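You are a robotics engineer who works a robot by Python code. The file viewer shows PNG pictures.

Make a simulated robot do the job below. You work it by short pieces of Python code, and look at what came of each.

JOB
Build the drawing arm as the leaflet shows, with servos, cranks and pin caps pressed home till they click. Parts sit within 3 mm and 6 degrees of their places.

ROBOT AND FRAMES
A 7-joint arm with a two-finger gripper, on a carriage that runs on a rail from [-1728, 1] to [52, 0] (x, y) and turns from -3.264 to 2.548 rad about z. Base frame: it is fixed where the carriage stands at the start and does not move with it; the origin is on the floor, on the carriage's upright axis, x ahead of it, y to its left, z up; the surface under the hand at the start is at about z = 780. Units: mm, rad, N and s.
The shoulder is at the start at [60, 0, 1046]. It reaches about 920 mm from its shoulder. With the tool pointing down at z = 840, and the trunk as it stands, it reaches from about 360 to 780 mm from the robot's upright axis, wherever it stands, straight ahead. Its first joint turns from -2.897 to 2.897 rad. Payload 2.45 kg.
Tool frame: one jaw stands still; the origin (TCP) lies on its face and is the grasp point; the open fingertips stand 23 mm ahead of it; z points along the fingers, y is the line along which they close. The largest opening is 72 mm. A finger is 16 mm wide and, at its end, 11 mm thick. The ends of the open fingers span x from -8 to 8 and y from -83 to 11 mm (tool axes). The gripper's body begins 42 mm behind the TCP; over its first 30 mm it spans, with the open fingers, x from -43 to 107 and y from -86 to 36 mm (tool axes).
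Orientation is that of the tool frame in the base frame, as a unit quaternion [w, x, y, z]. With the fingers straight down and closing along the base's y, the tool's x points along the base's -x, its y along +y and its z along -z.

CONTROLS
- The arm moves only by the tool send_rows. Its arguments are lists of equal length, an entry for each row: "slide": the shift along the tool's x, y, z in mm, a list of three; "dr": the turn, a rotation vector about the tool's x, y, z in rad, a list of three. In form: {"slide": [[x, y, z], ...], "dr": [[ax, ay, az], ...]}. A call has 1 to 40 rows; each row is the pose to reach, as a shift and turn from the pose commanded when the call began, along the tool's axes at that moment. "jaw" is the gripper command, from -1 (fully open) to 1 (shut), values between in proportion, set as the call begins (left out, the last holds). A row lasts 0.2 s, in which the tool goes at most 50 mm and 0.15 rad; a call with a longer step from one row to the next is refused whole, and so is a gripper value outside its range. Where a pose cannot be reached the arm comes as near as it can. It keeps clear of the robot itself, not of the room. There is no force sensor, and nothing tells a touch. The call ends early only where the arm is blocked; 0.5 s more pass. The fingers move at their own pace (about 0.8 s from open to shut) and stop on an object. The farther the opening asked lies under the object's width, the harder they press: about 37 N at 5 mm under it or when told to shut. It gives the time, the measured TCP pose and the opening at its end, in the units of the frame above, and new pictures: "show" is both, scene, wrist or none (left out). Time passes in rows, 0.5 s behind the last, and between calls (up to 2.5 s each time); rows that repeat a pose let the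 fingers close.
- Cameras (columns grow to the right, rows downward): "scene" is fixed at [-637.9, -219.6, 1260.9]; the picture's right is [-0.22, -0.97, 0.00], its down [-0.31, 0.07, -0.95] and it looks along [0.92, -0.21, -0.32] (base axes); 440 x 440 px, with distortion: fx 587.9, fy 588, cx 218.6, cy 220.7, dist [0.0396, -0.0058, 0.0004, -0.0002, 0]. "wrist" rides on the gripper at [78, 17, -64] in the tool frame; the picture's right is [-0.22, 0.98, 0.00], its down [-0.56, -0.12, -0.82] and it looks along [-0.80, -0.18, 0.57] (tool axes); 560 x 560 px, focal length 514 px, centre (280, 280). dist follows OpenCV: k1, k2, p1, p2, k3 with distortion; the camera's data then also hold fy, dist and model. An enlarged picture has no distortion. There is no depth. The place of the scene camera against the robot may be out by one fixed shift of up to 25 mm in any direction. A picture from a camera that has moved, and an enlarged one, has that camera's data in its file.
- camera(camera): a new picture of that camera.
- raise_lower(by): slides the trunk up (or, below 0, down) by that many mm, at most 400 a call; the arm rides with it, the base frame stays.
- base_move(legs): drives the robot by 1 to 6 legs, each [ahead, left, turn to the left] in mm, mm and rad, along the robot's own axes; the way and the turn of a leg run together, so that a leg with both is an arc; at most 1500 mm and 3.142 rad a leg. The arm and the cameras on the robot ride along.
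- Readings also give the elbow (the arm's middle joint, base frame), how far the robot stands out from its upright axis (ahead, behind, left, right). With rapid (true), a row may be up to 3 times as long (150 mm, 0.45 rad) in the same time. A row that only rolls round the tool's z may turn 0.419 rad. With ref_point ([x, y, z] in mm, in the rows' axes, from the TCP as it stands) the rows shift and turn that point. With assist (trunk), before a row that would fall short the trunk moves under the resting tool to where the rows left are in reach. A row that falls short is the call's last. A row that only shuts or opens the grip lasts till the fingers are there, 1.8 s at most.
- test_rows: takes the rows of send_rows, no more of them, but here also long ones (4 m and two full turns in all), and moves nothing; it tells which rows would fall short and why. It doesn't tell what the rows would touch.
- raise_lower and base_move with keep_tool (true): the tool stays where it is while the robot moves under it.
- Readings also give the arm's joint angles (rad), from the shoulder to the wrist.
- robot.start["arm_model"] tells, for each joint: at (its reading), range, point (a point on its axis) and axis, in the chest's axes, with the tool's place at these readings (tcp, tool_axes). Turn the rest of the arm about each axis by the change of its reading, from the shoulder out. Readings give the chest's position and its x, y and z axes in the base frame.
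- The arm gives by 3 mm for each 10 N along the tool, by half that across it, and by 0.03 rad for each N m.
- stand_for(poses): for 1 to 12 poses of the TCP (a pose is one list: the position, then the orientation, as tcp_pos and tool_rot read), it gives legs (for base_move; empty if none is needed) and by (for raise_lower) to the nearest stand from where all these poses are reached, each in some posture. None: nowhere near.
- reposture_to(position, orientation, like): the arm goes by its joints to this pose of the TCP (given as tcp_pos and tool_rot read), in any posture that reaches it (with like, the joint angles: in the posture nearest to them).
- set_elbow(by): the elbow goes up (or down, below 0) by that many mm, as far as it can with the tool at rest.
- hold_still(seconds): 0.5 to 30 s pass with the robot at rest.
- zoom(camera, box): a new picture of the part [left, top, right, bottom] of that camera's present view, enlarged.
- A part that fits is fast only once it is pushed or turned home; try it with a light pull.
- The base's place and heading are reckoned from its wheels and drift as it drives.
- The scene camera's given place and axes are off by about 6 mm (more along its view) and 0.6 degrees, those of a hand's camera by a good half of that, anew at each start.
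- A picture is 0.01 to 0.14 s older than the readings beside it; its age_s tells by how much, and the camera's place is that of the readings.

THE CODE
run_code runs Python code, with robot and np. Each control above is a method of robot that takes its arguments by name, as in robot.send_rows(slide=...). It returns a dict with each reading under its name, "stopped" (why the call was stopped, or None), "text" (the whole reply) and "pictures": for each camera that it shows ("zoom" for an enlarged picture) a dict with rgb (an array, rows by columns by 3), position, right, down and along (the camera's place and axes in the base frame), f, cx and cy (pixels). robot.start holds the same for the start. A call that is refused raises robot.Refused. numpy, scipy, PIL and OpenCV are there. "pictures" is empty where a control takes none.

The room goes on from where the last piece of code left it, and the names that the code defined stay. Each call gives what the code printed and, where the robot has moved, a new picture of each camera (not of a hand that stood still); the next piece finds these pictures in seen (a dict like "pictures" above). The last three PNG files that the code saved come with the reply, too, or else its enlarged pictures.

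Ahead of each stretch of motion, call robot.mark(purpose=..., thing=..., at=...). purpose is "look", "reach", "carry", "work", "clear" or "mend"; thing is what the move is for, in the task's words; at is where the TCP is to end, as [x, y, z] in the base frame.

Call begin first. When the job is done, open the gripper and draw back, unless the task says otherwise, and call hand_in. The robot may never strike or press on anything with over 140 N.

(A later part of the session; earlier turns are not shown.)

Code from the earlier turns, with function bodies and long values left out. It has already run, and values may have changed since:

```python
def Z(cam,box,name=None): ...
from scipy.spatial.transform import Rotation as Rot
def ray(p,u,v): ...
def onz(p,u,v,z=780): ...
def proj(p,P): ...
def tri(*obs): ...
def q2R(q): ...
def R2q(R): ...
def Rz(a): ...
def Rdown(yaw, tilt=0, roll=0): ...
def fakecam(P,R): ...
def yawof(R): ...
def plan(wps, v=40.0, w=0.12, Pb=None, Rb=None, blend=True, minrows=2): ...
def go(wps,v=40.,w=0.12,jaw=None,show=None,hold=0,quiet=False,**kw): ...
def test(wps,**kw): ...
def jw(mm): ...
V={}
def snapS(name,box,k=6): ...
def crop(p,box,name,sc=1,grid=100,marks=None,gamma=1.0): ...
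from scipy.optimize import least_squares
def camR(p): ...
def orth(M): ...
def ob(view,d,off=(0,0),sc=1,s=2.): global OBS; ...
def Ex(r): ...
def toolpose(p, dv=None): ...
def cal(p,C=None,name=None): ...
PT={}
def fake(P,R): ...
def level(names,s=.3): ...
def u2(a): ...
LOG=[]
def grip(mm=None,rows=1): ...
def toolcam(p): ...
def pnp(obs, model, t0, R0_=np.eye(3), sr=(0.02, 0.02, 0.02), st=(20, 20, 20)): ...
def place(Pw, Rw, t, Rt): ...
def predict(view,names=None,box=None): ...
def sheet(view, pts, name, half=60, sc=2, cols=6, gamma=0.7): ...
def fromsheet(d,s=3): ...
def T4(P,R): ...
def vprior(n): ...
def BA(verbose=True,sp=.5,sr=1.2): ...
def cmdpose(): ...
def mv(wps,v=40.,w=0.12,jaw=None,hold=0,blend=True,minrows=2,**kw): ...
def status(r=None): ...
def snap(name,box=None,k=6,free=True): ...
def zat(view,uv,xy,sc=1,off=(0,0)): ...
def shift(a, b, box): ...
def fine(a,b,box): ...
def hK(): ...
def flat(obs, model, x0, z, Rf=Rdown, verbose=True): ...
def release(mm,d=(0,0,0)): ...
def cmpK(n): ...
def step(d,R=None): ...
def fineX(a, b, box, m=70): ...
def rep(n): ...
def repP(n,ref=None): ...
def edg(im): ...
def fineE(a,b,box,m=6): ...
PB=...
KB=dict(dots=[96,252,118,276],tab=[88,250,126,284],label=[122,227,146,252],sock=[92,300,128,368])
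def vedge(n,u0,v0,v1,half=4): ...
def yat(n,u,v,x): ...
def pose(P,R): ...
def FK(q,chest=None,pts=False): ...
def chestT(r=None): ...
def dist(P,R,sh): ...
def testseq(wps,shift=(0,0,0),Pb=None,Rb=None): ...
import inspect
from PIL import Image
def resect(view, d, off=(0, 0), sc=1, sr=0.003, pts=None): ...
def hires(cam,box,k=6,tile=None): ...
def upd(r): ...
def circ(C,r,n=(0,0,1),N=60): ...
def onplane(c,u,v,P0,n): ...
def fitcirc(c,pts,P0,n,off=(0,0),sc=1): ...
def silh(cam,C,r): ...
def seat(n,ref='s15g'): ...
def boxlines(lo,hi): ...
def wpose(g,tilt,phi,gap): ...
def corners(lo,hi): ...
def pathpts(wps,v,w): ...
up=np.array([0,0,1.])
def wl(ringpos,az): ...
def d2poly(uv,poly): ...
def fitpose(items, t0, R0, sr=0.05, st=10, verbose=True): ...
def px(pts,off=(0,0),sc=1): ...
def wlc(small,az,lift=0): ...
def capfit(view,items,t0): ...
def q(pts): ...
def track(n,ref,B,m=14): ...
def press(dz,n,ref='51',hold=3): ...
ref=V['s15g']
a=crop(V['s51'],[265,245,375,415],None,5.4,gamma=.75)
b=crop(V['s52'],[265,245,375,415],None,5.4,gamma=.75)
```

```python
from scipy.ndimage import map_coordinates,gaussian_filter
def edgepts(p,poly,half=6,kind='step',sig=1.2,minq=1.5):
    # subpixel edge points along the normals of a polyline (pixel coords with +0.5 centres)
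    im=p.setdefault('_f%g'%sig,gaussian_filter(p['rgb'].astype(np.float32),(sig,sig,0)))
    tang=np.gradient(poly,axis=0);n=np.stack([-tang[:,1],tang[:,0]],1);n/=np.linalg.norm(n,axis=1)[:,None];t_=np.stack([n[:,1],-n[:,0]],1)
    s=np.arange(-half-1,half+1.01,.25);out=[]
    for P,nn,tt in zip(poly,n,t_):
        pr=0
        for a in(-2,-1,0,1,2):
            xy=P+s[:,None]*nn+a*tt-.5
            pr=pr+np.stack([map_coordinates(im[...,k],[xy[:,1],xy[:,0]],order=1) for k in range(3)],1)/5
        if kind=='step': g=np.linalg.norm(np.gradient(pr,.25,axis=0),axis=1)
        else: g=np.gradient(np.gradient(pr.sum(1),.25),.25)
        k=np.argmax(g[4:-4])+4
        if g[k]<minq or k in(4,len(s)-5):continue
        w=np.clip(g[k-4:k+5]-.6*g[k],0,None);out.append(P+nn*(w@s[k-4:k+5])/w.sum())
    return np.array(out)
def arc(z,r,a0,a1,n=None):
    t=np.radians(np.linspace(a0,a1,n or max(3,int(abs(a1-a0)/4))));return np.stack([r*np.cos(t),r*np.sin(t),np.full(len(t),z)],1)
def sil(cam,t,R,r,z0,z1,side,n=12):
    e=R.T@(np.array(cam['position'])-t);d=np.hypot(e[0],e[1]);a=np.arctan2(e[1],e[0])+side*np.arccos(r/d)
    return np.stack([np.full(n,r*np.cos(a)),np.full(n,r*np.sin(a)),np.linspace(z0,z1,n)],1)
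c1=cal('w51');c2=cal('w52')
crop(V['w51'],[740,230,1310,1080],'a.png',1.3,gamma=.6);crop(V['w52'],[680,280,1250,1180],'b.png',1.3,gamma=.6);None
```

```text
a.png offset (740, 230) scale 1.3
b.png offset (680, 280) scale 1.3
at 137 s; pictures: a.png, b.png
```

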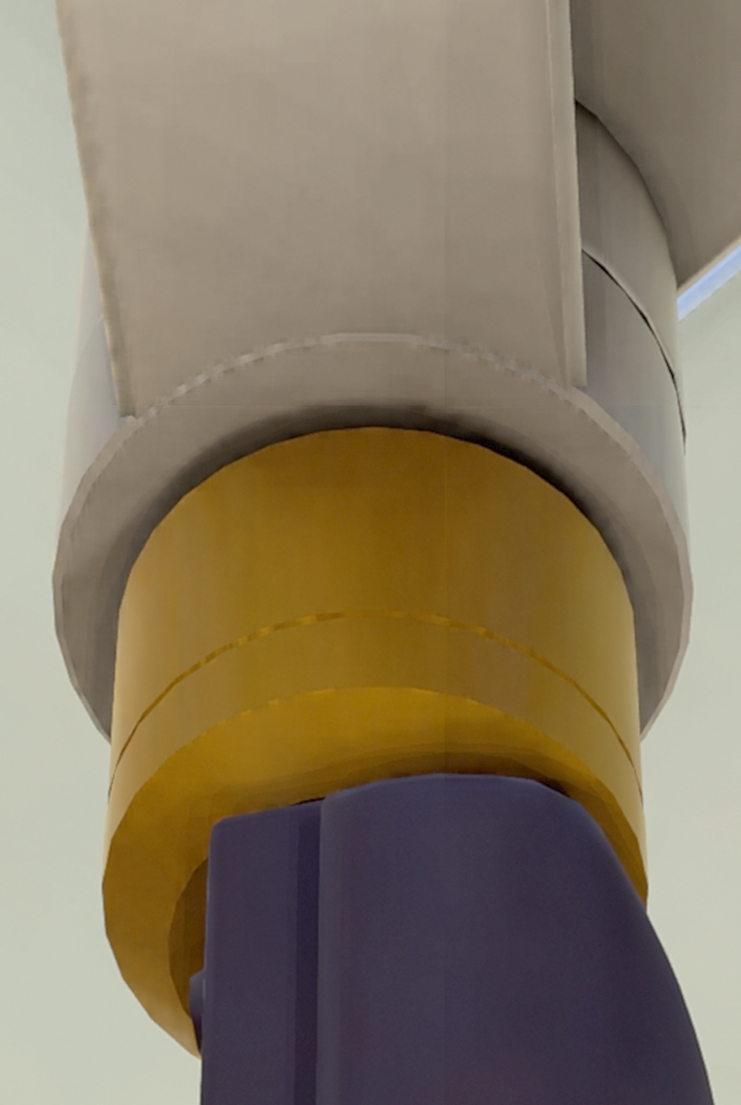

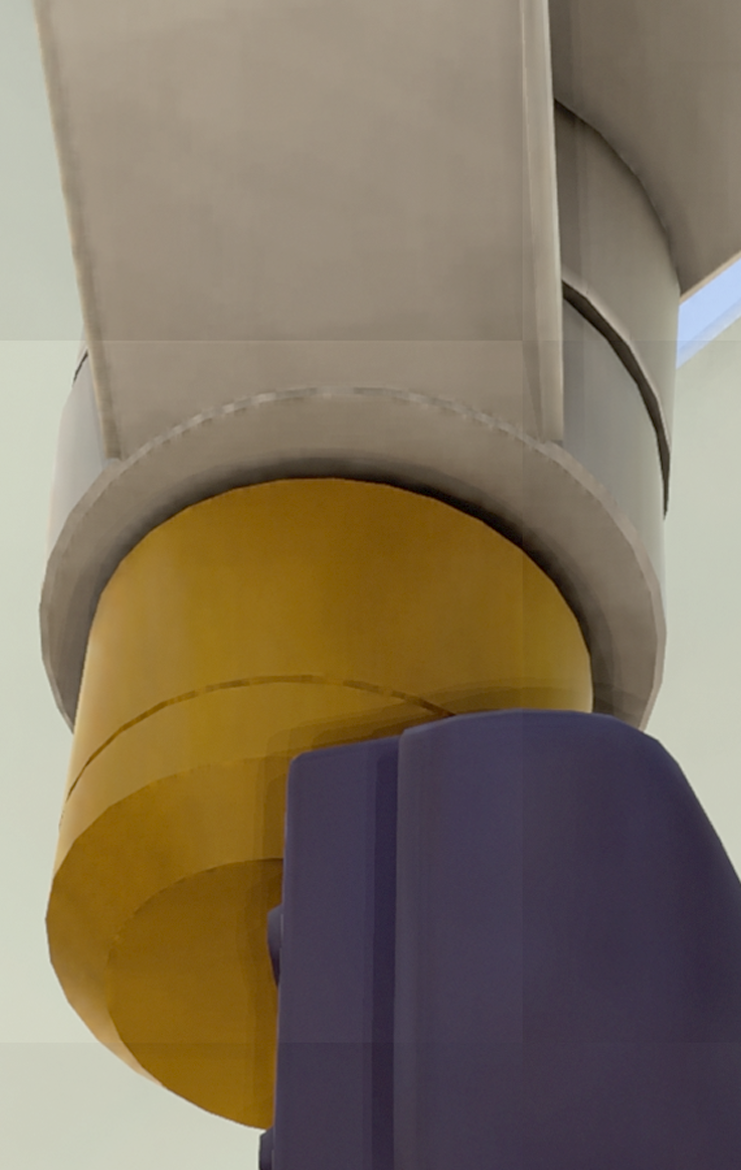

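```python
def P51(p): return px(p,(740,230),1.3)
def P52(p): return px(p,(680,280),1.3)
def SS(p,k): return px([(u-594*k,v) for u,v in p],(265,245),5.4)
def snapedge(p,pts,half=3,kind='step',sig=1.0,dens=4):
    pts=np.array(pts);s=np.concatenate([[0],np.cumsum(np.linalg.norm(np.diff(pts,axis=0),axis=1))])
    from scipy.interpolate import CubicSpline
    f=CubicSpline(s,pts,bc_type='natural' if len(pts)<4 else 'not-a-knot') if len(pts)>2 else (lambda t:pts[0]+(pts[1]-pts[0])*(t/s[-1])[:,None])
    return edgepts(p,f(np.linspace(0,s[-1],max(4,int(s[-1]/dens)))),half,kind,sig)
D={}
D['51']=dict(w=dict(
 capbot=(P51([(128,580),(180,497),(260,447),(370,427),(480,447),(570,497),(620,570)]),'step'),
 groove=(P51([(125,748),(190,672),(270,629),(370,614),(470,628),(560,675),(620,745)]),'line'),
 capL=(P51([(119,620),(104,860)]),'step'),capR=(P51([(634,620),(646,850)]),'step'),
 bev=(P51([(104,905),(112,960),(150,1010),(190,1048)]),'step'),
 bossbot=(P51([(582,104),(620,140),(650,185),(668,230)]),'step'),bossR=(P51([(677,325),(684,400)]),'step')),
 s=dict(bossL=(SS([(72,620),(69,700)],0),'step'),bossR=(SS([(449,490),(443,700)],0),'step'),bossbot=(SS([(85,735),(150,772),(260,787),(370,772),(430,735)],0),'step'),capR=(SS([(419,90),(415,255)],0),'step')))
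D['52']=dict(w=dict(
 capbot=(P52([(102,595),(160,527),(240,489),(320,478),(420,494),(520,548),(578,620)]),'step'),
 groove=(P52([(80,778),(130,727),(200,692),(290,678),(380,690),(440,709)]),'line'),
 capL=(P52([(87,645),(51,880)]),'step'),capR=(P52([(592,665),(592,700)]),'step'),
 bev=(P52([(46,925),(58,980),(95,1035),(140,1072)]),'step'),
 bossbot=(P52([(560,102),(605,137),(640,180),(665,228)]),'step'),bossR=(P52([(679,305),(671,440)]),'step')),
 s=dict(bossL=(SS([(682,680),(677,790)],1),'step'),bossR=(SS([(1062,590),(1050,790)],1),'step'),bossbot=(SS([(690,828),(760,870),(870,885),(975,868),(1035,828)],1),'step'),capR=(SS([(1049,200),(1041,345)],1),'step')))
E={}
for n,dct in D.items():
    E[n]={'w':{k:snapedge(V['w'+n],p_,4,kd,1.2,8) for k,(p_,kd) in dct['w'].items()},'s':{k:snapedge(V['s'+n],p_,2,kd,.8,2) for k,(p_,kd) in dct['s'].items()}}
    print({k:len(v) for k,v in E[n]['w'].items()},{k:len(v) for k,v in E[n]['s'].items()})
def capfit2(n,t0,R0,free=True,gz=7.9):
    cw=cal('w'+n);cs=cal('s'+n)
    def res(x,lab=False):
        R=R0@Ex([x[3],x[4],0]);o={}
        for key,cam,t,sg in(('w',cw,x[:3]+x[5:8],1.5),('s',cs,x[:3],.3)):
            Rc_=R@Ex([x[11],x[12],0]);tc=t+R@np.array([x[8],x[9],13.7+x[10]])   # cap frame: 4 mm above its bottom
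            def cv(M,cap): return proj(cam,M@(Rc_ if cap else R).T+(tc if cap else t))
            def sl(r,z0,z1,right,cap):
                a=[cv(sil(cam,tc if cap else t,Rc_ if cap else R,r,z0,z1,s_,2),cap) for s_ in(1,-1)];a.sort(key=lambda q:q[0,0]);return a[int(right)]
            M=dict(capbot=lambda:cv(arc(-3.7+x[14],7.96,0,360),1),groove=lambda:cv(arc(gz-4+x[13],7.96,0,360),1),bev=lambda:cv(arc(8,7.96,0,360),1),capL=lambda:sl(7.96,-20,20,0,1),capR=lambda:sl(7.96,-20,20,1,1),
                   bossbot=lambda:cv(arc(-15.6,9.95,0,360),0),bossL=lambda:sl(9.95,-30,20,0,0),bossR=lambda:sl(9.95,-30,20,1,0))
            for k,pts in E[n][key].items():
                pl=M[k]();o[key+k]=np.array([d2poly(p,pl) for p in pts])/sg
        if lab:return o
        return np.concatenate(list(o.values())+[x[5:8]/.8,x[8:10]/(.4 if free else .001),[x[10]/1.,x[13]/.3,x[14]/.2],x[11:13]/(.05 if free else 1e-5),x[3:5]/.1,(x[:3]-t0)/3])
    x0=np.zeros(15);x0[:3]=t0
    s=least_squares(res,x0,loss='soft_l1',f_scale=1.5,x_scale=[1,1,1,.02,.02,1,1,1,1,1,1,.05,.05,1,1],max_nfev=40);x=s.x;sd=np.sqrt(np.diag(np.linalg.inv(s.jac.T@s.jac)))
    print(n,'free' if free else 'locked','cost %.1f'%s.cost,'boss',x[:3],'tilt',np.degrees(Rot.from_matrix(R0@Ex([x[3],x[4],0])).as_rotvec()),'woff',x[5:8],'\n  cap off',x[8:11],'sd',sd[8:11],'tilt',np.degrees(x[11:13]),'sd',np.degrees(sd[11:13]),x[13:])
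    print('  ',{k:(round(v.mean(),1),round(v.std(),1)) for k,v in res(x,True).items()})
    return x
for fr in(True,False):
    capfit2('51',np.array([266.7,-477.8,843.1]),np.eye(3),fr)
    capfit2('52',np.array([262,-477.8,838.8]),Ex([0,-.09,0]),fr)
```

```text
{'capbot': 58, 'groove': 47, 'capL': 22, 'capR': 21, 'bev': 14, 'bossbot': 12, 'bossR': 6} {'bossL': 7, 'bossR': 19, 'bossbot': 34, 'capR': 15}
{'capbot': 54, 'groove': 37, 'capL': 21, 'capR': 4, 'bev': 17, 'bossbot': 13, 'bossR': 12} {'bossL': 10, 'bossR': 18, 'bossbot': 34, 'capR': 13}
51 free cost 128.1 boss [ 262.81 -476.39  845.08] tilt [-0.73  1.26  0.  ] woff [ 3.29 -1.57  4.75] 
  cap off [ 0.03  0.13 -6.58] sd [0.16 0.11 0.17] tilt [ 0.87 -1.5 ] sd [0.44 0.59] [0.95 0.  ]
   {'wcapbot': (np.float64(0.0), np.float64(0.2)), 'wgroove': (np.float64(0.0), np.float64(1.2)), 'wcapL': (np.float64(-0.0), np.float64(0.6)), 'wcapR': (np.float64(-0.1), np.float64(0.3)), 'wbev': (np.float64(-0.1), np.float64(0.2)), 'wbossbot': (np.float64(0.2), np.float64(0.9)), 'wbossR': (np.float64(0.3), np.float64(0.4)), 'sbossL': (np.float64(-0.6), np.float64(0.2)), 'sbossR': (np.float64(0.6), np.float64(0.9)), 'sbossbot': (np.float64(-0.5), np.float64(2.2)), 'scapR': (np.float64(-0.0), np.float64(1.1))}
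52 free cost 96.8 boss [ 258.21 -476.3   841.69] tilt [-0.46 -3.65 -0.02] woff [ 3.56 -0.73  4.68] 
  cap off [-0.35  0.14 -6.98] sd [0.17 0.1  0.14] tilt [ 1.2  -2.03] sd [0.4  0.59] [ 0.84 -0.01]
   {'wcapbot': (np.float64(-0.0), np.float64(0.3)), 'wgroove': (np.float64(0.0), np.float64(0.7)), 'wcapL': (np.float64(0.2), np.float64(0.6)), 'wcapR': (np.float64(-0.1), np.float64(1.0)), 'wbev': (np.float64(-0.1), np.float64(0.7)), 'wbossbot': (np.float64(0.0), np.float64(0.5)), 'wbossR': (np.float64(0.0), np.float64(0.5)), 'sbossL': (np.float64(-0.5), np.float64(0.6)), 'sbossR': (np.float64(0.4), np.float64(0.5)), 'sbossbot': (np.float64(-0.4), np.float64(1.9)), 'scapR': (np.float64(0.1), np.float64(0.6))}
51 locked cost 136.4 boss [ 262.87 -476.43  845.05] tilt [-0.73  0.86  0.  ] woff [ 3.31 -1.38  5.27] 
  cap off [ 0.   -0.   -6.95] sd [0.   0.   0.14] tilt [-0. -0.] sd [0. 0.] [ 1.19 -0.04]
   {'wcapbot': (np.float64(0.1), np.float64(0.4)), 'wgroove': (np.float64(0.0), np.float64(1.2)), 'wcapL': (np.float64(-0.2), np.float64(0.6)), 'wcapR': (np.float64(-0.2), np.float64(0.4)), 'wbev': (np.float64(-0.1), np.float64(0.2)), 'wbossbot': (np.float64(0.1), np.float64(0.6)), 'wbossR': (np.float64(0.8), np.float64(0.4)), 'sbossL': (np.float64(-0.6), np.float64(0.2)), 'sbossR': (np.float64(0.6), np.float64(0.8)), 'sbossbot': (np.float64(-0.5), np.float64(2.2)), 'scapR': (np.float64(0.1), np.float64(1.0))}
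52 locked cost 111.0 boss [ 258.53 -476.51  841.48] tilt [-0.28 -4.99 -0.01] woff [ 3.17 -0.25  5.32] 
  cap off [-0.   0.  -7.2] sd [0.  0.  0.1] tilt [0. 0.] sd [0. 0.] [1.12 0.08]
   {'wcapbot': (np.float64(0.0), np.float64(0.2)), 'wgroove': (np.float64(0.0), np.float64(0.7)), 'wcapL': (np.float64(0.1), np.float64(0.9)), 'wcapR': (np.float64(0.9), np.float64(1.0)), 'wbev': (np.float64(-0.2), np.float64(0.8)), 'wbossbot': (np.float64(0.0), np.float64(0.5)), 'wbossR': (np.float64(-0.3), np.float64(0.2)), 'sbossL': (np.float64(-0.3), np.float64(0.7)), 'sbossR': (np.float64(0.3), np.float64(0.2)), 'sbossbot': (np.float64(-0.5), np.float64(2.2)), 'scapR': (np.float64(0.1), np.float64(0.8))}
at 137 s; pictures: none, as the robot has not moved
```

```python
src=inspect.getsource(capfit2).replace("bossbot=lambda:cv(arc(-15.6,9.95,0,360),0)","bossbot=lambda:cv(arc(-8 if key=='w' else -15.7,9.95,0,360),0)").replace("gz=7.9","gz=8.9").replace("(round(v.mean(),1),round(v.std(),1))","'%.1f/%.1f'%(v.mean(),v.std())")
exec(src)
for fr in(True,False):
    capfit2('51',np.array([266.7,-477.8,843.1]),np.eye(3),fr)
    capfit2('52',np.array([262,-477.8,838.8]),Ex([0,-.09,0]),fr)
```

```text
51 free cost 110.3 boss [ 265.24 -477.17  843.95] tilt [-0.59  1.27  0.  ] woff [ 0.86 -0.71 -1.26] 
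  cap off [-0.09  0.04  0.63] sd [0.17 0.13 0.16] tilt [ 0.55 -1.32] sd [0.43 0.59] [0.03 0.04]
   {'wcapbot': '0.0/0.2', 'wgroove': '0.1/1.2', 'wcapL': '-0.2/0.6', 'wcapR': '-0.0/0.3', 'wbev': '-0.1/0.3', 'wbossbot': '0.3/0.8', 'wbossR': '0.5/0.4', 'sbossL': '-1.0/0.2', 'sbossR': '0.8/0.8', 'sbossbot': '-0.6/2.3', 'scapR': '-0.1/1.1'}
52 free cost 80.3 boss [ 260.7  -477.11  840.5 ] tilt [-0.24 -3.52 -0.01] woff [ 1.82  0.3  -1.08] 
  cap off [-0.56  0.02  0.15] sd [0.18 0.11 0.12] tilt [ 0.76 -1.86] sd [0.39 0.6 ] [-0.05  0.06]
   {'wcapbot': '-0.0/0.2', 'wgroove': '0.0/0.7', 'wcapL': '0.1/0.6', 'wcapR': '0.2/1.0', 'wbev': '-0.1/0.7', 'wbossbot': '0.1/0.5', 'wbossR': '0.1/0.7', 'sbossL': '-0.8/0.6', 'sbossR': '0.6/0.4', 'sbossbot': '-0.4/2.0', 'scapR': '0.1/0.6'}
51 locked cost 116.2 boss [ 265.2  -477.16  843.98] tilt [-0.71  0.82  0.  ] woff [ 0.92 -0.7  -1.1 ] 
  cap off [ 0.   -0.    0.53] sd [0.   0.   0.14] tilt [-0. -0.] sd [0. 0.] [ 0.21 -0.01]
   {'wcapbot': '0.1/0.4', 'wgroove': '0.0/1.2', 'wcapL': '-0.3/0.6', 'wcapR': '-0.1/0.4', 'wbev': '-0.0/0.2', 'wbossbot': '0.2/0.6', 'wbossR': '0.9/0.4', 'sbossL': '-0.9/0.2', 'sbossR': '0.8/0.8', 'sbossbot': '-0.6/2.3', 'scapR': '0.0/1.0'}
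52 locked cost 91.7 boss [ 260.75 -477.21  840.44] tilt [-0.24 -4.97 -0.01] woff [ 1.72  0.52 -0.97] 
  cap off [-0.   0.   0.3] sd [0.  0.  0.1] tilt [0. 0.] sd [0. 0.] [0.16 0.13]
   {'wcapbot': '0.0/0.2', 'wgroove': '0.0/0.7', 'wcapL': '-0.1/0.8', 'wcapR': '1.2/1.0', 'wbev': '-0.2/0.8', 'wbossbot': '0.1/0.5', 'wbossR': '-0.2/0.2', 'sbossL': '-0.6/0.7', 'sbossR': '0.5/0.2', 'sbossbot': '-0.5/2.3', 'scapR': '0.1/0.8'}
at 137 s; pictures: none, as the robot has not moved
```

```python
c=cal('w52');Pb,Rb=cmdpose()
Rt=Ex([0,np.radians(-5),0]);top=np.array([262.47,-476.69,839.47])+Rt@[0,0,24.0];print(c['R'].T@(top-c['P']))
Rn=Rt@c['R'];Pn=top-Rn@[0,3.5,23.]
P1=Pb+(Pn-c['P']);R1=Rt@Rb;print(P1-Pb)
robot.mark(purpose='work',thing='first yellow pin cap',at=[float(x) for x in P1+2*R1[:,2]])
r=mv([(P1-1.2*R1[:,2],R1),(P1+2.0*R1[:,2],R1)],v=2,w=.04,hold=4)
snap('w53',[100,0,400,280],free=False);snapS('s53',[205,235,278,308])
a=crop(V['w52'],[600,350,1350,1250],None,.8,gamma=.7);b=crop(V['w53'],[600,350,1350,1250],None,.8,gamma=.7);Image.fromarray(np.hstack([a,b])).save('a.png')
a=crop(V['s52'],[120,180,390,430],None,2.2,gamma=.8);b=crop(V['s53'],[120,180,390,430],None,2.2,gamma=.8);Image.fromarray(np.hstack([a,b])).save('b.png')
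track('s53','s52',{'boss':[278,385,356,412],'dots':PB['dots'],'cap':[325,270,350,320]})
```

```text
[-2.94 -1.58 24.79]
[-7.86  0.21 -2.14]
13 rows t 140.0 cmd [ 254.6  -476.15  884.62] meas [ 254.28 -476.15  885.72] err [-0.32 -0.    1.1 ] roterr [ 0.5  2.9 -0.5] yaw 58.06 w 25.7 q [1.35, 0.72, 0.06, 1.89, -0.07, 0.59, 0.6] 
None offset (600, 350) scale 0.8
None offset (600, 350) scale 0.8
None offset (120, 180) scale 2.2
None offset (120, 180) scale 2.2
s53 {'boss': [0.67, 5.48, 0.95], 'dots': [0.68, 1.23, 0.9], 'cap': [1.04, 4.65, 0.52]}
at 140 s; pictures: scene, wrist, a.png, b.png
```

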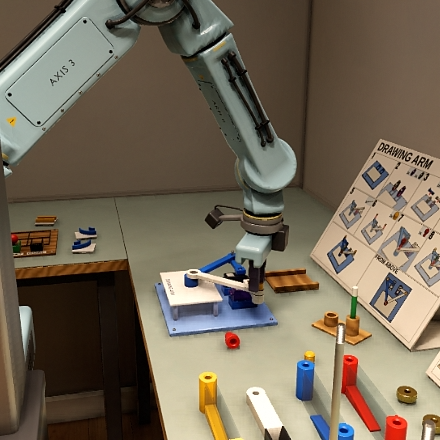

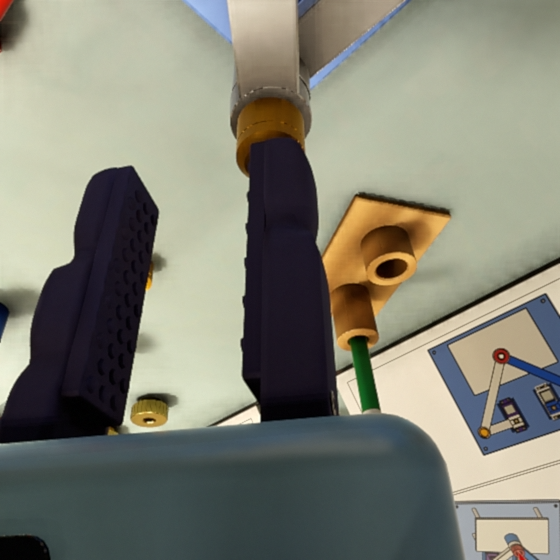

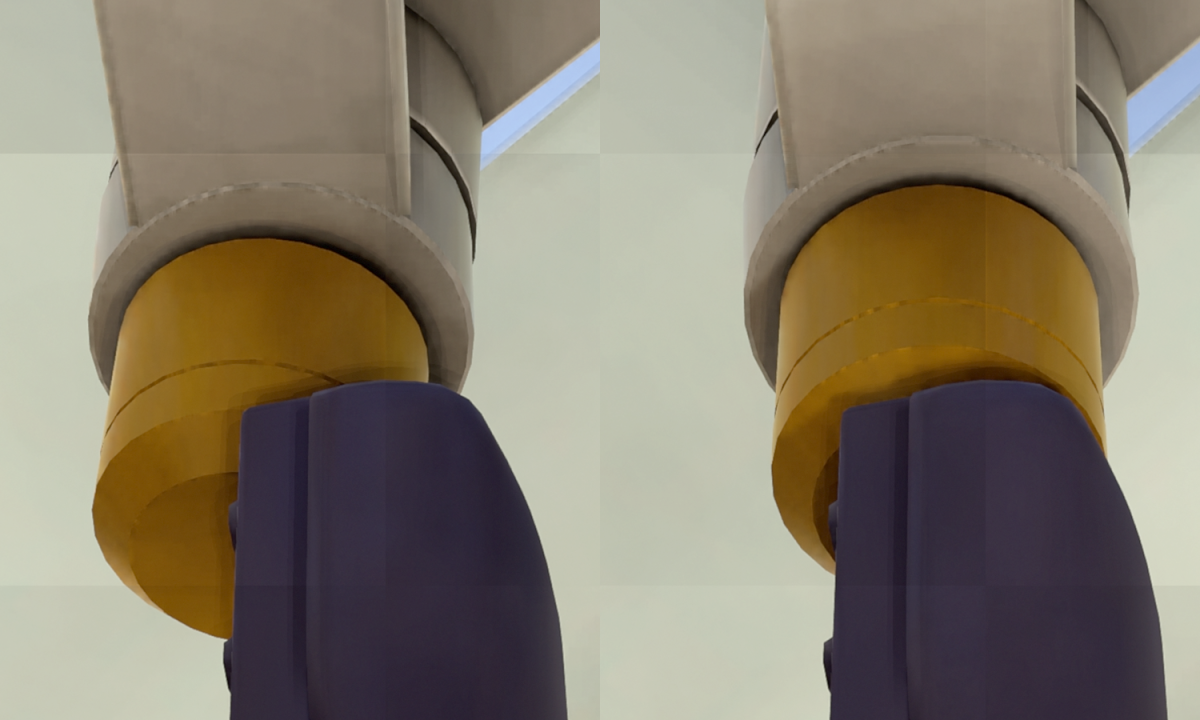

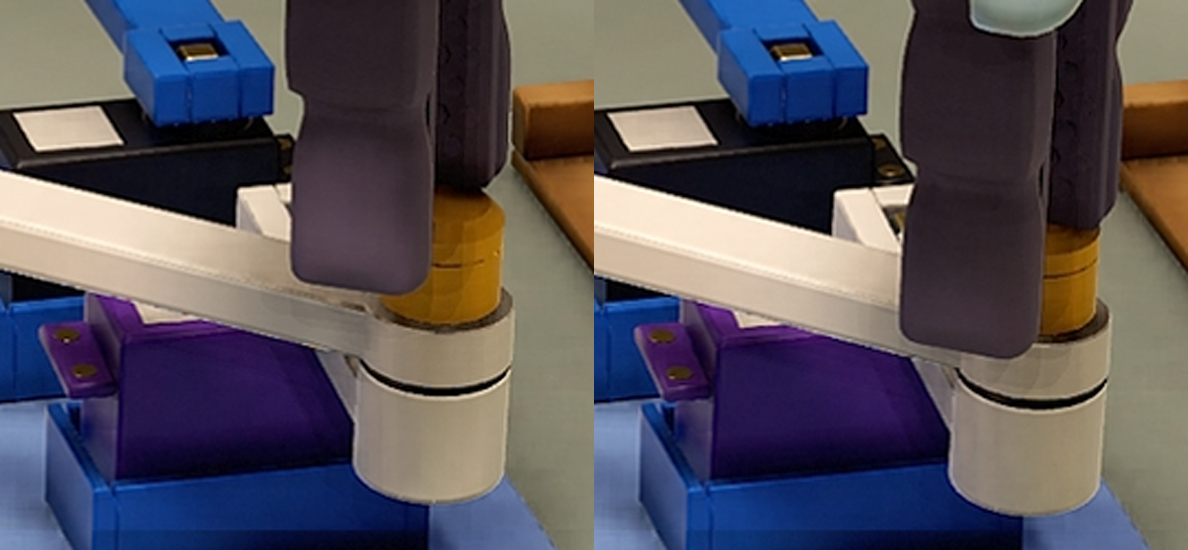

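```python
Pb,Rb=cmdpose()
r=mv([(Pb+1.4*Rb[:,2],Rb)],v=2,hold=3)
snap('w54',[100,0,400,280],free=False);snapS('s54',[205,235,278,308])
track('s54','s53',{'boss':[278,385,356,416],'dots':PB['dots'],'cap':[325,285,350,325],'finger':[255,290,315,345],'hub':[226,260,255,295]})
track('w54','w53',{'capbot':[880,560,1180,660],'disc':[860,490,1200,550],'stand':[1520,1150,1780,1400]},60)
a=crop(V['s53'],[120,180,390,430],None,2.2,gamma=.8);b=crop(V['s54'],[120,180,390,430],None,2.2,gamma=.8);Image.fromarray(np.hstack([a,b])).save('b.png')
```

```text
6 rows t 141.3 cmd [ 254.72 -476.15  883.23] meas [ 254.35 -476.54  885.23] err [-0.38 -0.4   2.01] roterr [ 0.6  3.6 -0.7] yaw 58.05 w 25.7 q [1.35, 0.72, 0.06, 1.89, -0.07, 0.59, 0.6] 
s54 {'boss': [0.87, 1.63, 0.96], 'dots': [0.12, 0.14, 0.88], 'cap': [1.33, 1.49, 0.93], 'finger': [1.14, 1.4, 0.96], 'hub': [0.45, 0.74, 0.94]}
w54 {'capbot': [-2.99, 1.1, 0.97], 'disc': [-5.27, 1.68, 0.79], 'stand': [-0.88, 1.65, 0.96]}
None offset (120, 180) scale 2.2
None offset (120, 180) scale 2.2
at 141 s; pictures: scene, wrist, b.png
```

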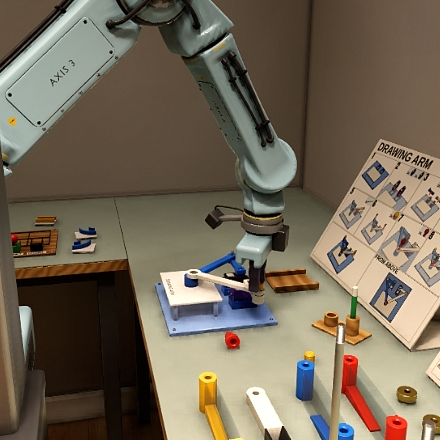

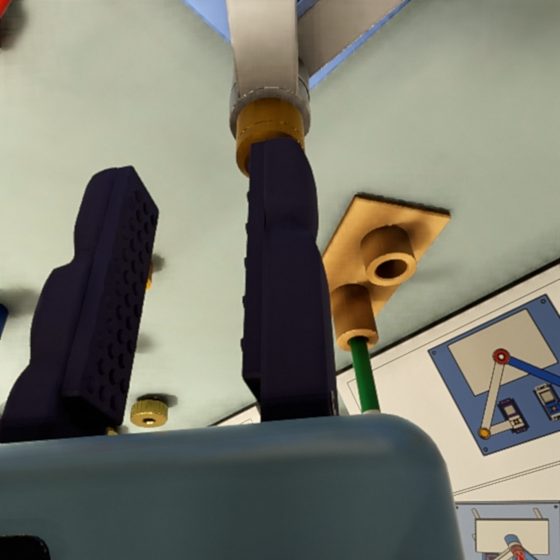

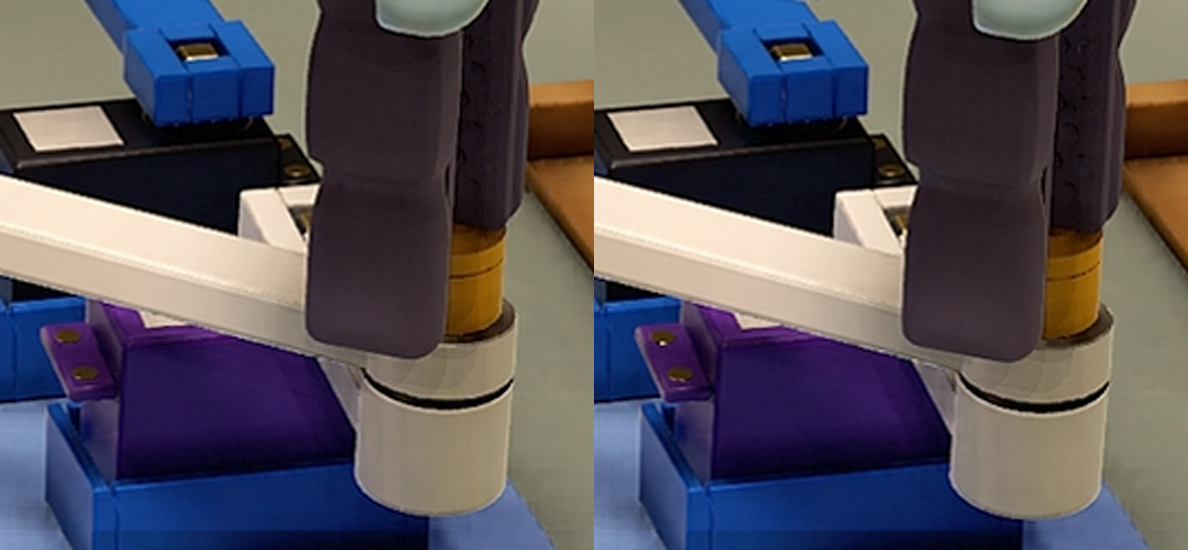

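```python
Pb,Rb=cmdpose()
yc=112;Rc=Rdown(yc);cap2=PT['cap2'].copy()
Pc=np.array([cap2[0]-.7,cap2[1]+.3,807.])+9.2*Rc[:,1]
wps=[(Pb-11*Rb[:,2],Rb),(np.array([215,-490,895.]),Rdown(75,0)),(np.array([150,-513,858.]),Rdown(104,0)),(Pc+[0,0,22],Rc)]
test(wps,Pb=Pb,Rb=Rb,v=22)
robot.mark(purpose='reach',thing='second yellow pin cap',at=[float(x) for x in Pc])
r=mv(wps,v=20,w=.11,hold=1)
snap('w55',[0,0,560,440]);snapS('s55',[160,225,330,370]);snapS('s55g',[205,235,278,308])
crop(V['w55'],[0,0,3360,2640],'a.png',.35,gamma=.8);crop(V['s55'],[0,0,1020,870],'b.png',1.15,gamma=.8)
c=cal('w55');mk=[proj(c,circ([cap2[0],cap2[1],z],r_)) for z,r_ in((794.3,6),(792.3,8),(780.3,8))]
crop(V['w55'],[1050,440,1570,1040],'c.png',1.8,gamma=.7,marks=mk);print(c['P'])
```

```text
11 every row is in reach
13 rows t 144.2 cmd [ 134.48 -517.88  829.  ] meas [ 133.95 -517.78  828.26] err [-0.53  0.1  -0.74] roterr [ 1.6 -2.3 -0. ] yaw 112.00 w 25.7 q [1.66, 0.88, 0.2, 1.79, -0.47, 0.59, -0.22] 
a.png offset (0, 0) scale 0.35
b.png offset (0, 0) scale 1.15
c.png offset (1050, 440) scale 1.8
[ 134.13 -517.81  828.51]
at 144 s; pictures: scene, wrist, a.png, b.png, c.png
```

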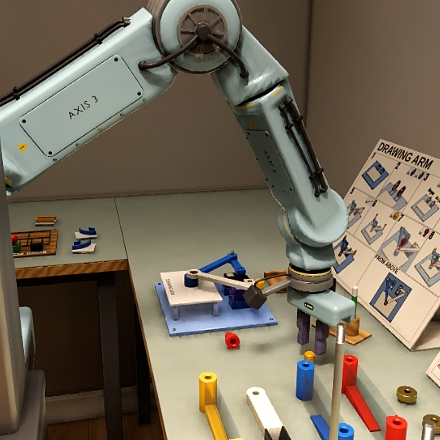

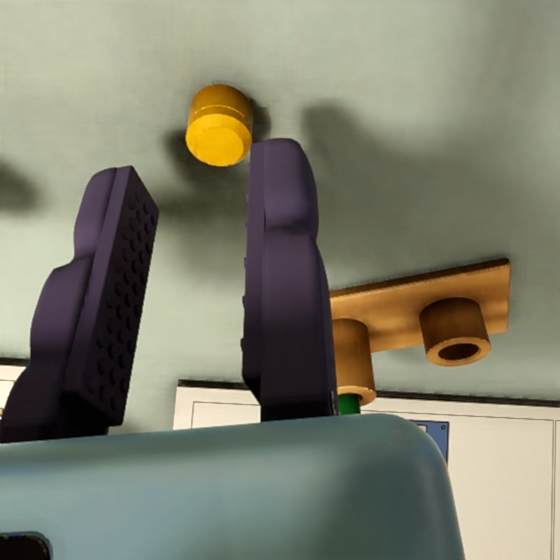

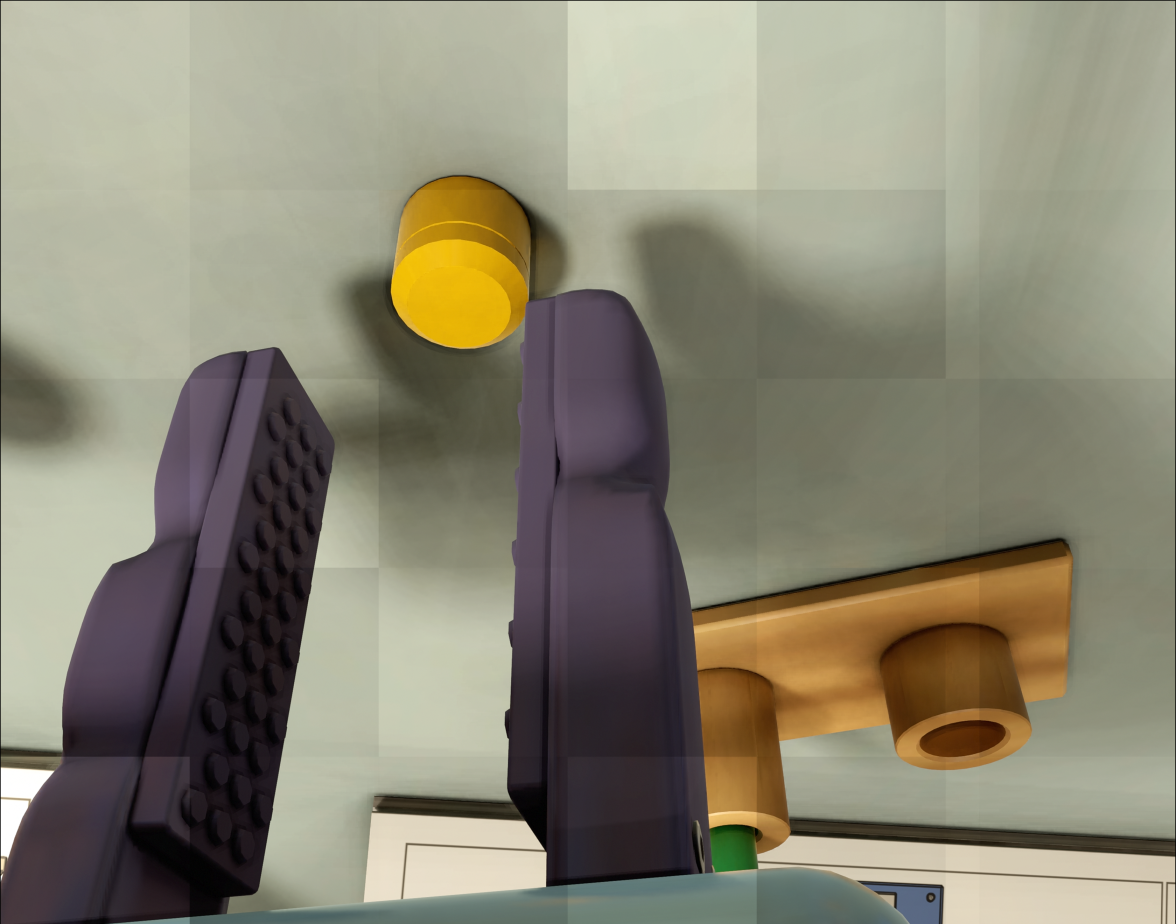

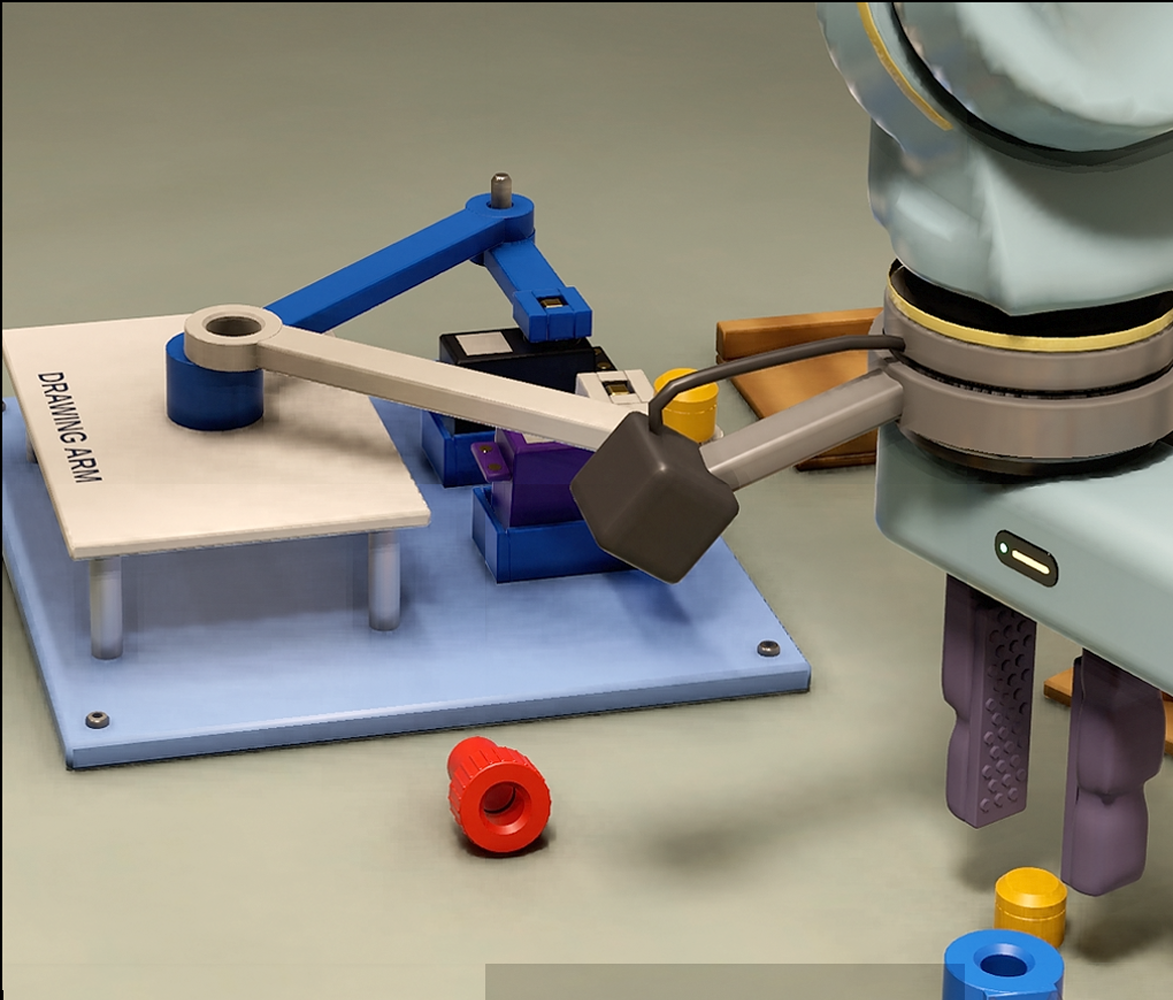

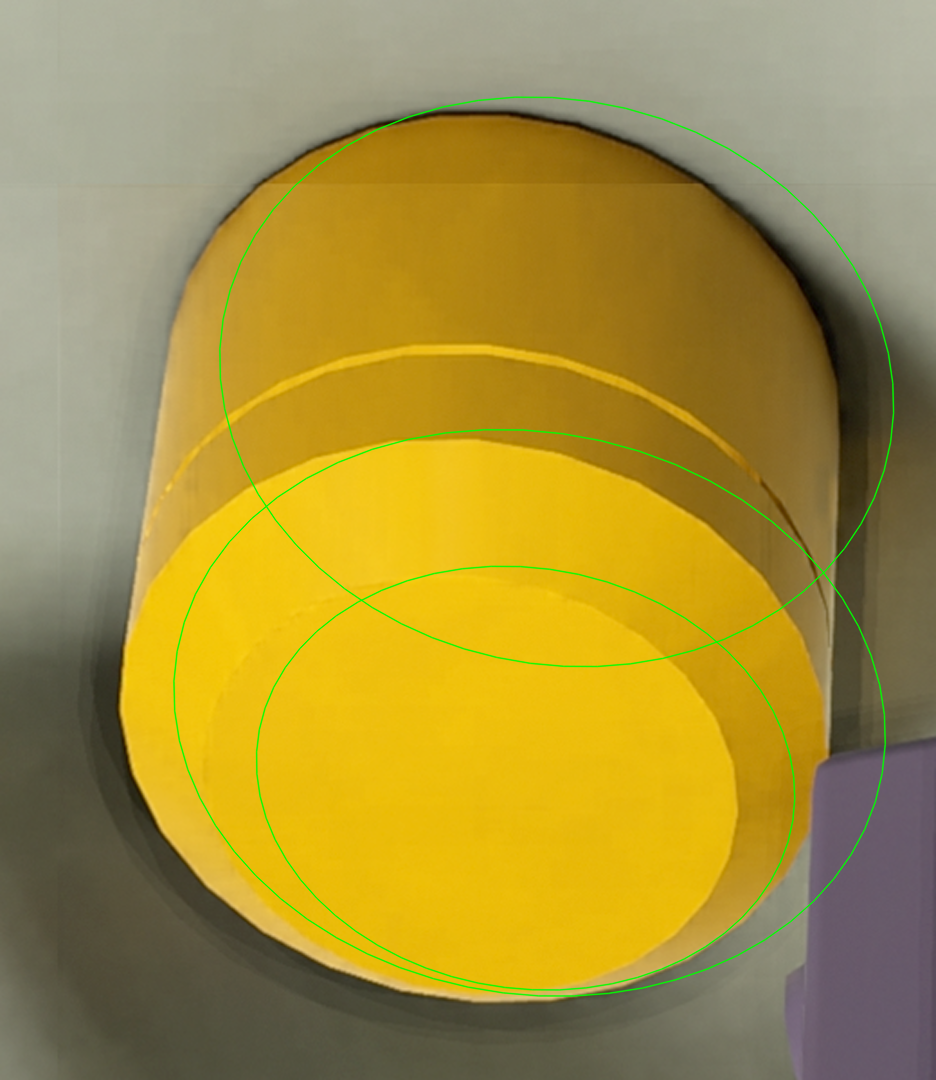

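```python
Ct,_=fitcirc(c,[(203,760),(280,615),(450,576),(620,622),(738,800),(670,940),(490,993),(300,930)],[0,0,794.3],up,(1050,440),1.8)
fitcirc(c,[(120,705),(215,510),(450,438),(650,492),(822,700),(165,835)],[0,0,792.3],up,(1050,440),1.8)
Pb,Rb=cmdpose();Pc=np.array([Ct[0],Ct[1],807.])+9.0*Rc[:,1]
r=mv([(Pb+(Pc-c['P']),Rb)],v=10,hold=1)
r=grip()
snap('w56',[100,60,340,260],free=False)
crop(V['w56'],[400,400,1000,1050],'a.png',1.5,gamma=.7);None
```

```text
centre [ 125.44 -521.97  794.3 ] D 11.93 res [-0.01  0.14 -0.09 -0.04  0.01  0.07 -0.01 -0.07]
centre [ 125.4  -522.02  792.3 ] D 15.88 res [-0.01  0.    0.03 -0.04  0.01 -0.  ]
5 rows t 145.3 cmd [ 134.14 -518.66  807.49] meas [ 133.51 -517.84  807.45] err [-0.63  0.82 -0.04] roterr [ 3.  -2.  -0.8] yaw 111.95 w 25.7 q [1.66, 0.92, 0.19, 1.78, -0.47, 0.55, -0.2] 
t 146.1 cmd [ 134.14 -518.66  807.49] meas [ 133.44 -517.8   807.82] err [-0.7   0.86  0.33] roterr [ 2.5 -1.5 -0.8] yaw 111.95 w 14.2 q [1.66, 0.92, 0.19, 1.78, -0.47, 0.55, -0.2] 
a.png offset (400, 400) scale 1.5
at 146 s; pictures: scene, wrist, a.png
```

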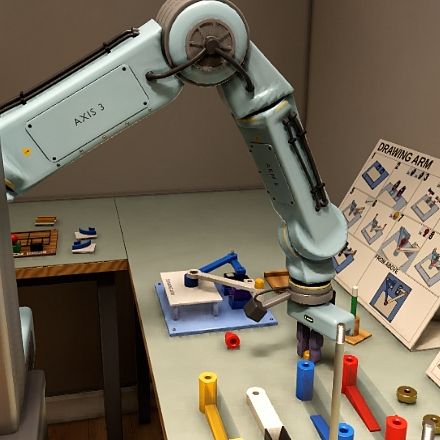

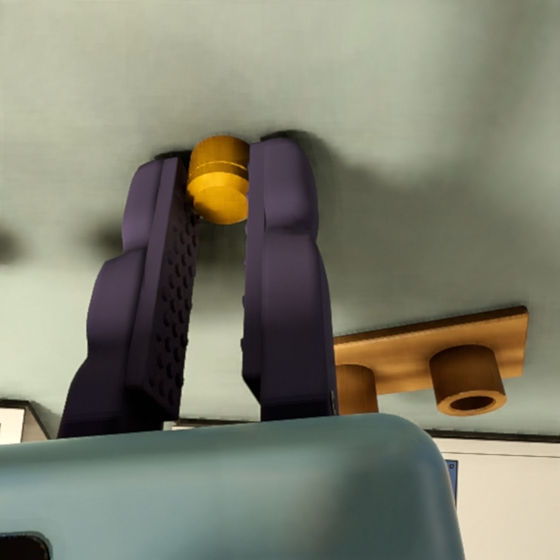

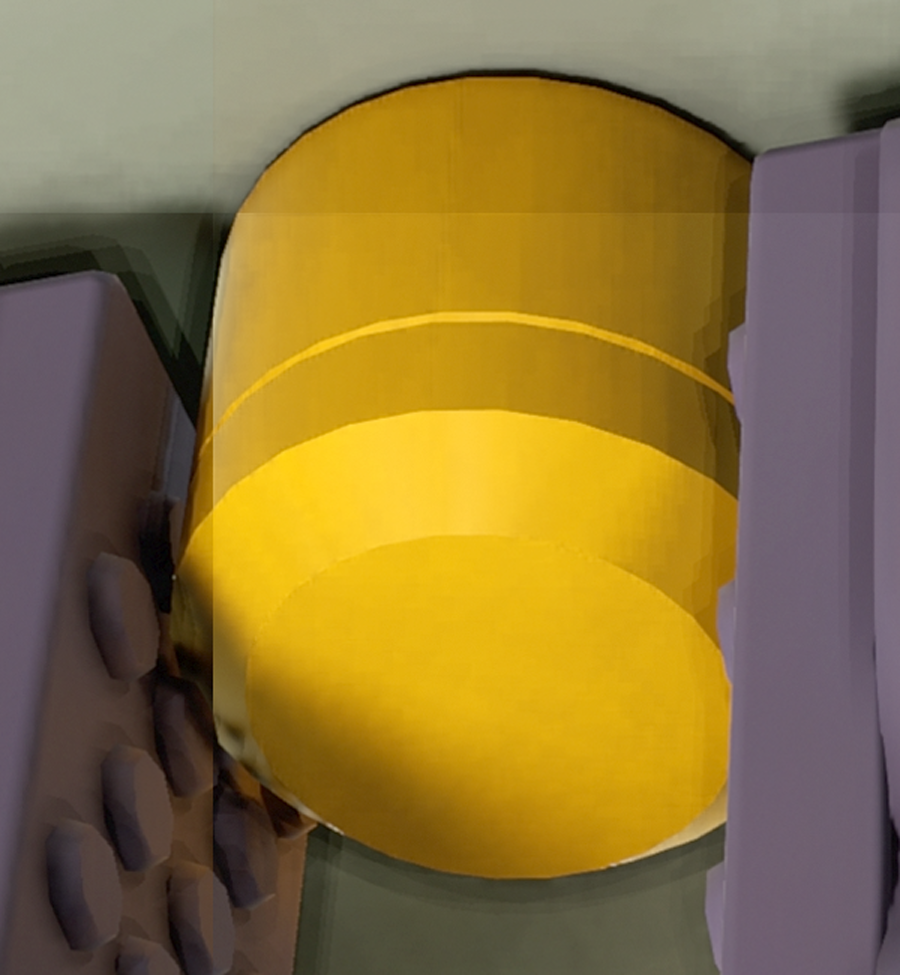

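```python
o=(400,400);sc=1.5
CAPI=[(circ([0,0,0],5.97),px([(247,690),(310,580),(470,534),(620,565),(715,645),(650,855),(520,879),(350,835)],o,sc),1.5),
      (circ([0,0,-2],7.96),px([(185,555),(260,470),(350,427),(465,409),(600,428),(730,492)],o,sc),1.5),
      (circ([0,0,-13.7],7.96),px([(230,230),(305,133),(400,90),(500,76),(620,93),(740,152)],o,sc),1.5)]
tC,RC=capfit('w56',CAPI,[0.5,-7.1,13.2])
Pb,Rb=cmdpose();Rq=Rdown(180)
Pq=np.array([436.45,-476.75,852.35+14+7])-Rq@tC
wps=[(Pb+[2,.5,35],Rb),(np.array([190,-505,895.]),Rdown(128)),(np.array([300,-487,912.]),Rdown(155)),(np.array([410,-472,902.]),Rdown(177)),(Pq,Rq)]
for P,R in pathpts(wps,26,.12): print(P.round(0),end=' ')
test(wps,Pb=Pb,Rb=Rb,v=26)
robot.mark(purpose='carry',thing='second yellow pin cap',at=[float(x) for x in Pq-[0,0,13]])
r=mv(wps,v=26,hold=1)
snap('w57',[0,0,560,440]);snapS('s57',[205,205,290,320]);snapS('s57g',[205,235,278,308])
c=cal('w57');ct=toolcam('w57')
crop(V['s57'],[0,0,510,690],'b.png',1.6,gamma=.8)
mk=[proj(ct,circ([0,0,z],r_)@RC.T+tC) for z,r_ in((0,6),(-2,8),(-13.7,8))]+[proj(c,circ([436.45,-476.75,z],r_)) for z,r_ in((843.3,4),(842.9,10),(834.9,10))]
crop(V['w57'],[950,300,1700,1400],'c.png',1,gamma=.7,marks=mk);None
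```

```text
t [ 0.21 -7.35 13.32] rot deg [-0.39  0.07  0.03] sd [0.17 0.07 0.19] [0.22 0.18 0.57] 
res/s [-0.2  0.3  0.3  0.6 -1.4  1.5 -0.2 -0.8 -0.  -0.6 -0.1  0.3  0.  -0.4  0.1  0.7 -0.3 -0.2 -0.1  0.3]
[ 134. -519.  813.] [ 135. -518.  830.] [ 140. -517.  854.] [ 158. -512.  876.] [ 182. -507.  892.] [ 205. -502.  899.] [ 231. -498.  905.] [ 258. -493.  909.] [ 286. -489.  912.] [ 313. -485.  912.] [ 340. -481.  911.] [ 367. -477.  908.] [ 394. -474.  905.] [ 418. -471.  899.] [ 432. -470.  890.] [ 437. -469.  887.] 16 every row is in reach
17 rows t 149.7 cmd [ 436.66 -469.4   886.67] meas [ 435.9  -469.25  886.6 ] err [-0.76  0.14 -0.07] roterr [ 0.8 -3.8 -4.2] yaw 179.76 w 14.2 q [1.27, 0.91, 0.5, 1.57, -0.8, 0.93, -0.79] 
b.png offset (0, 0) scale 1.6
c.png offset (950, 300) scale 1
at 150 s; pictures: scene, wrist, b.png, c.png
```

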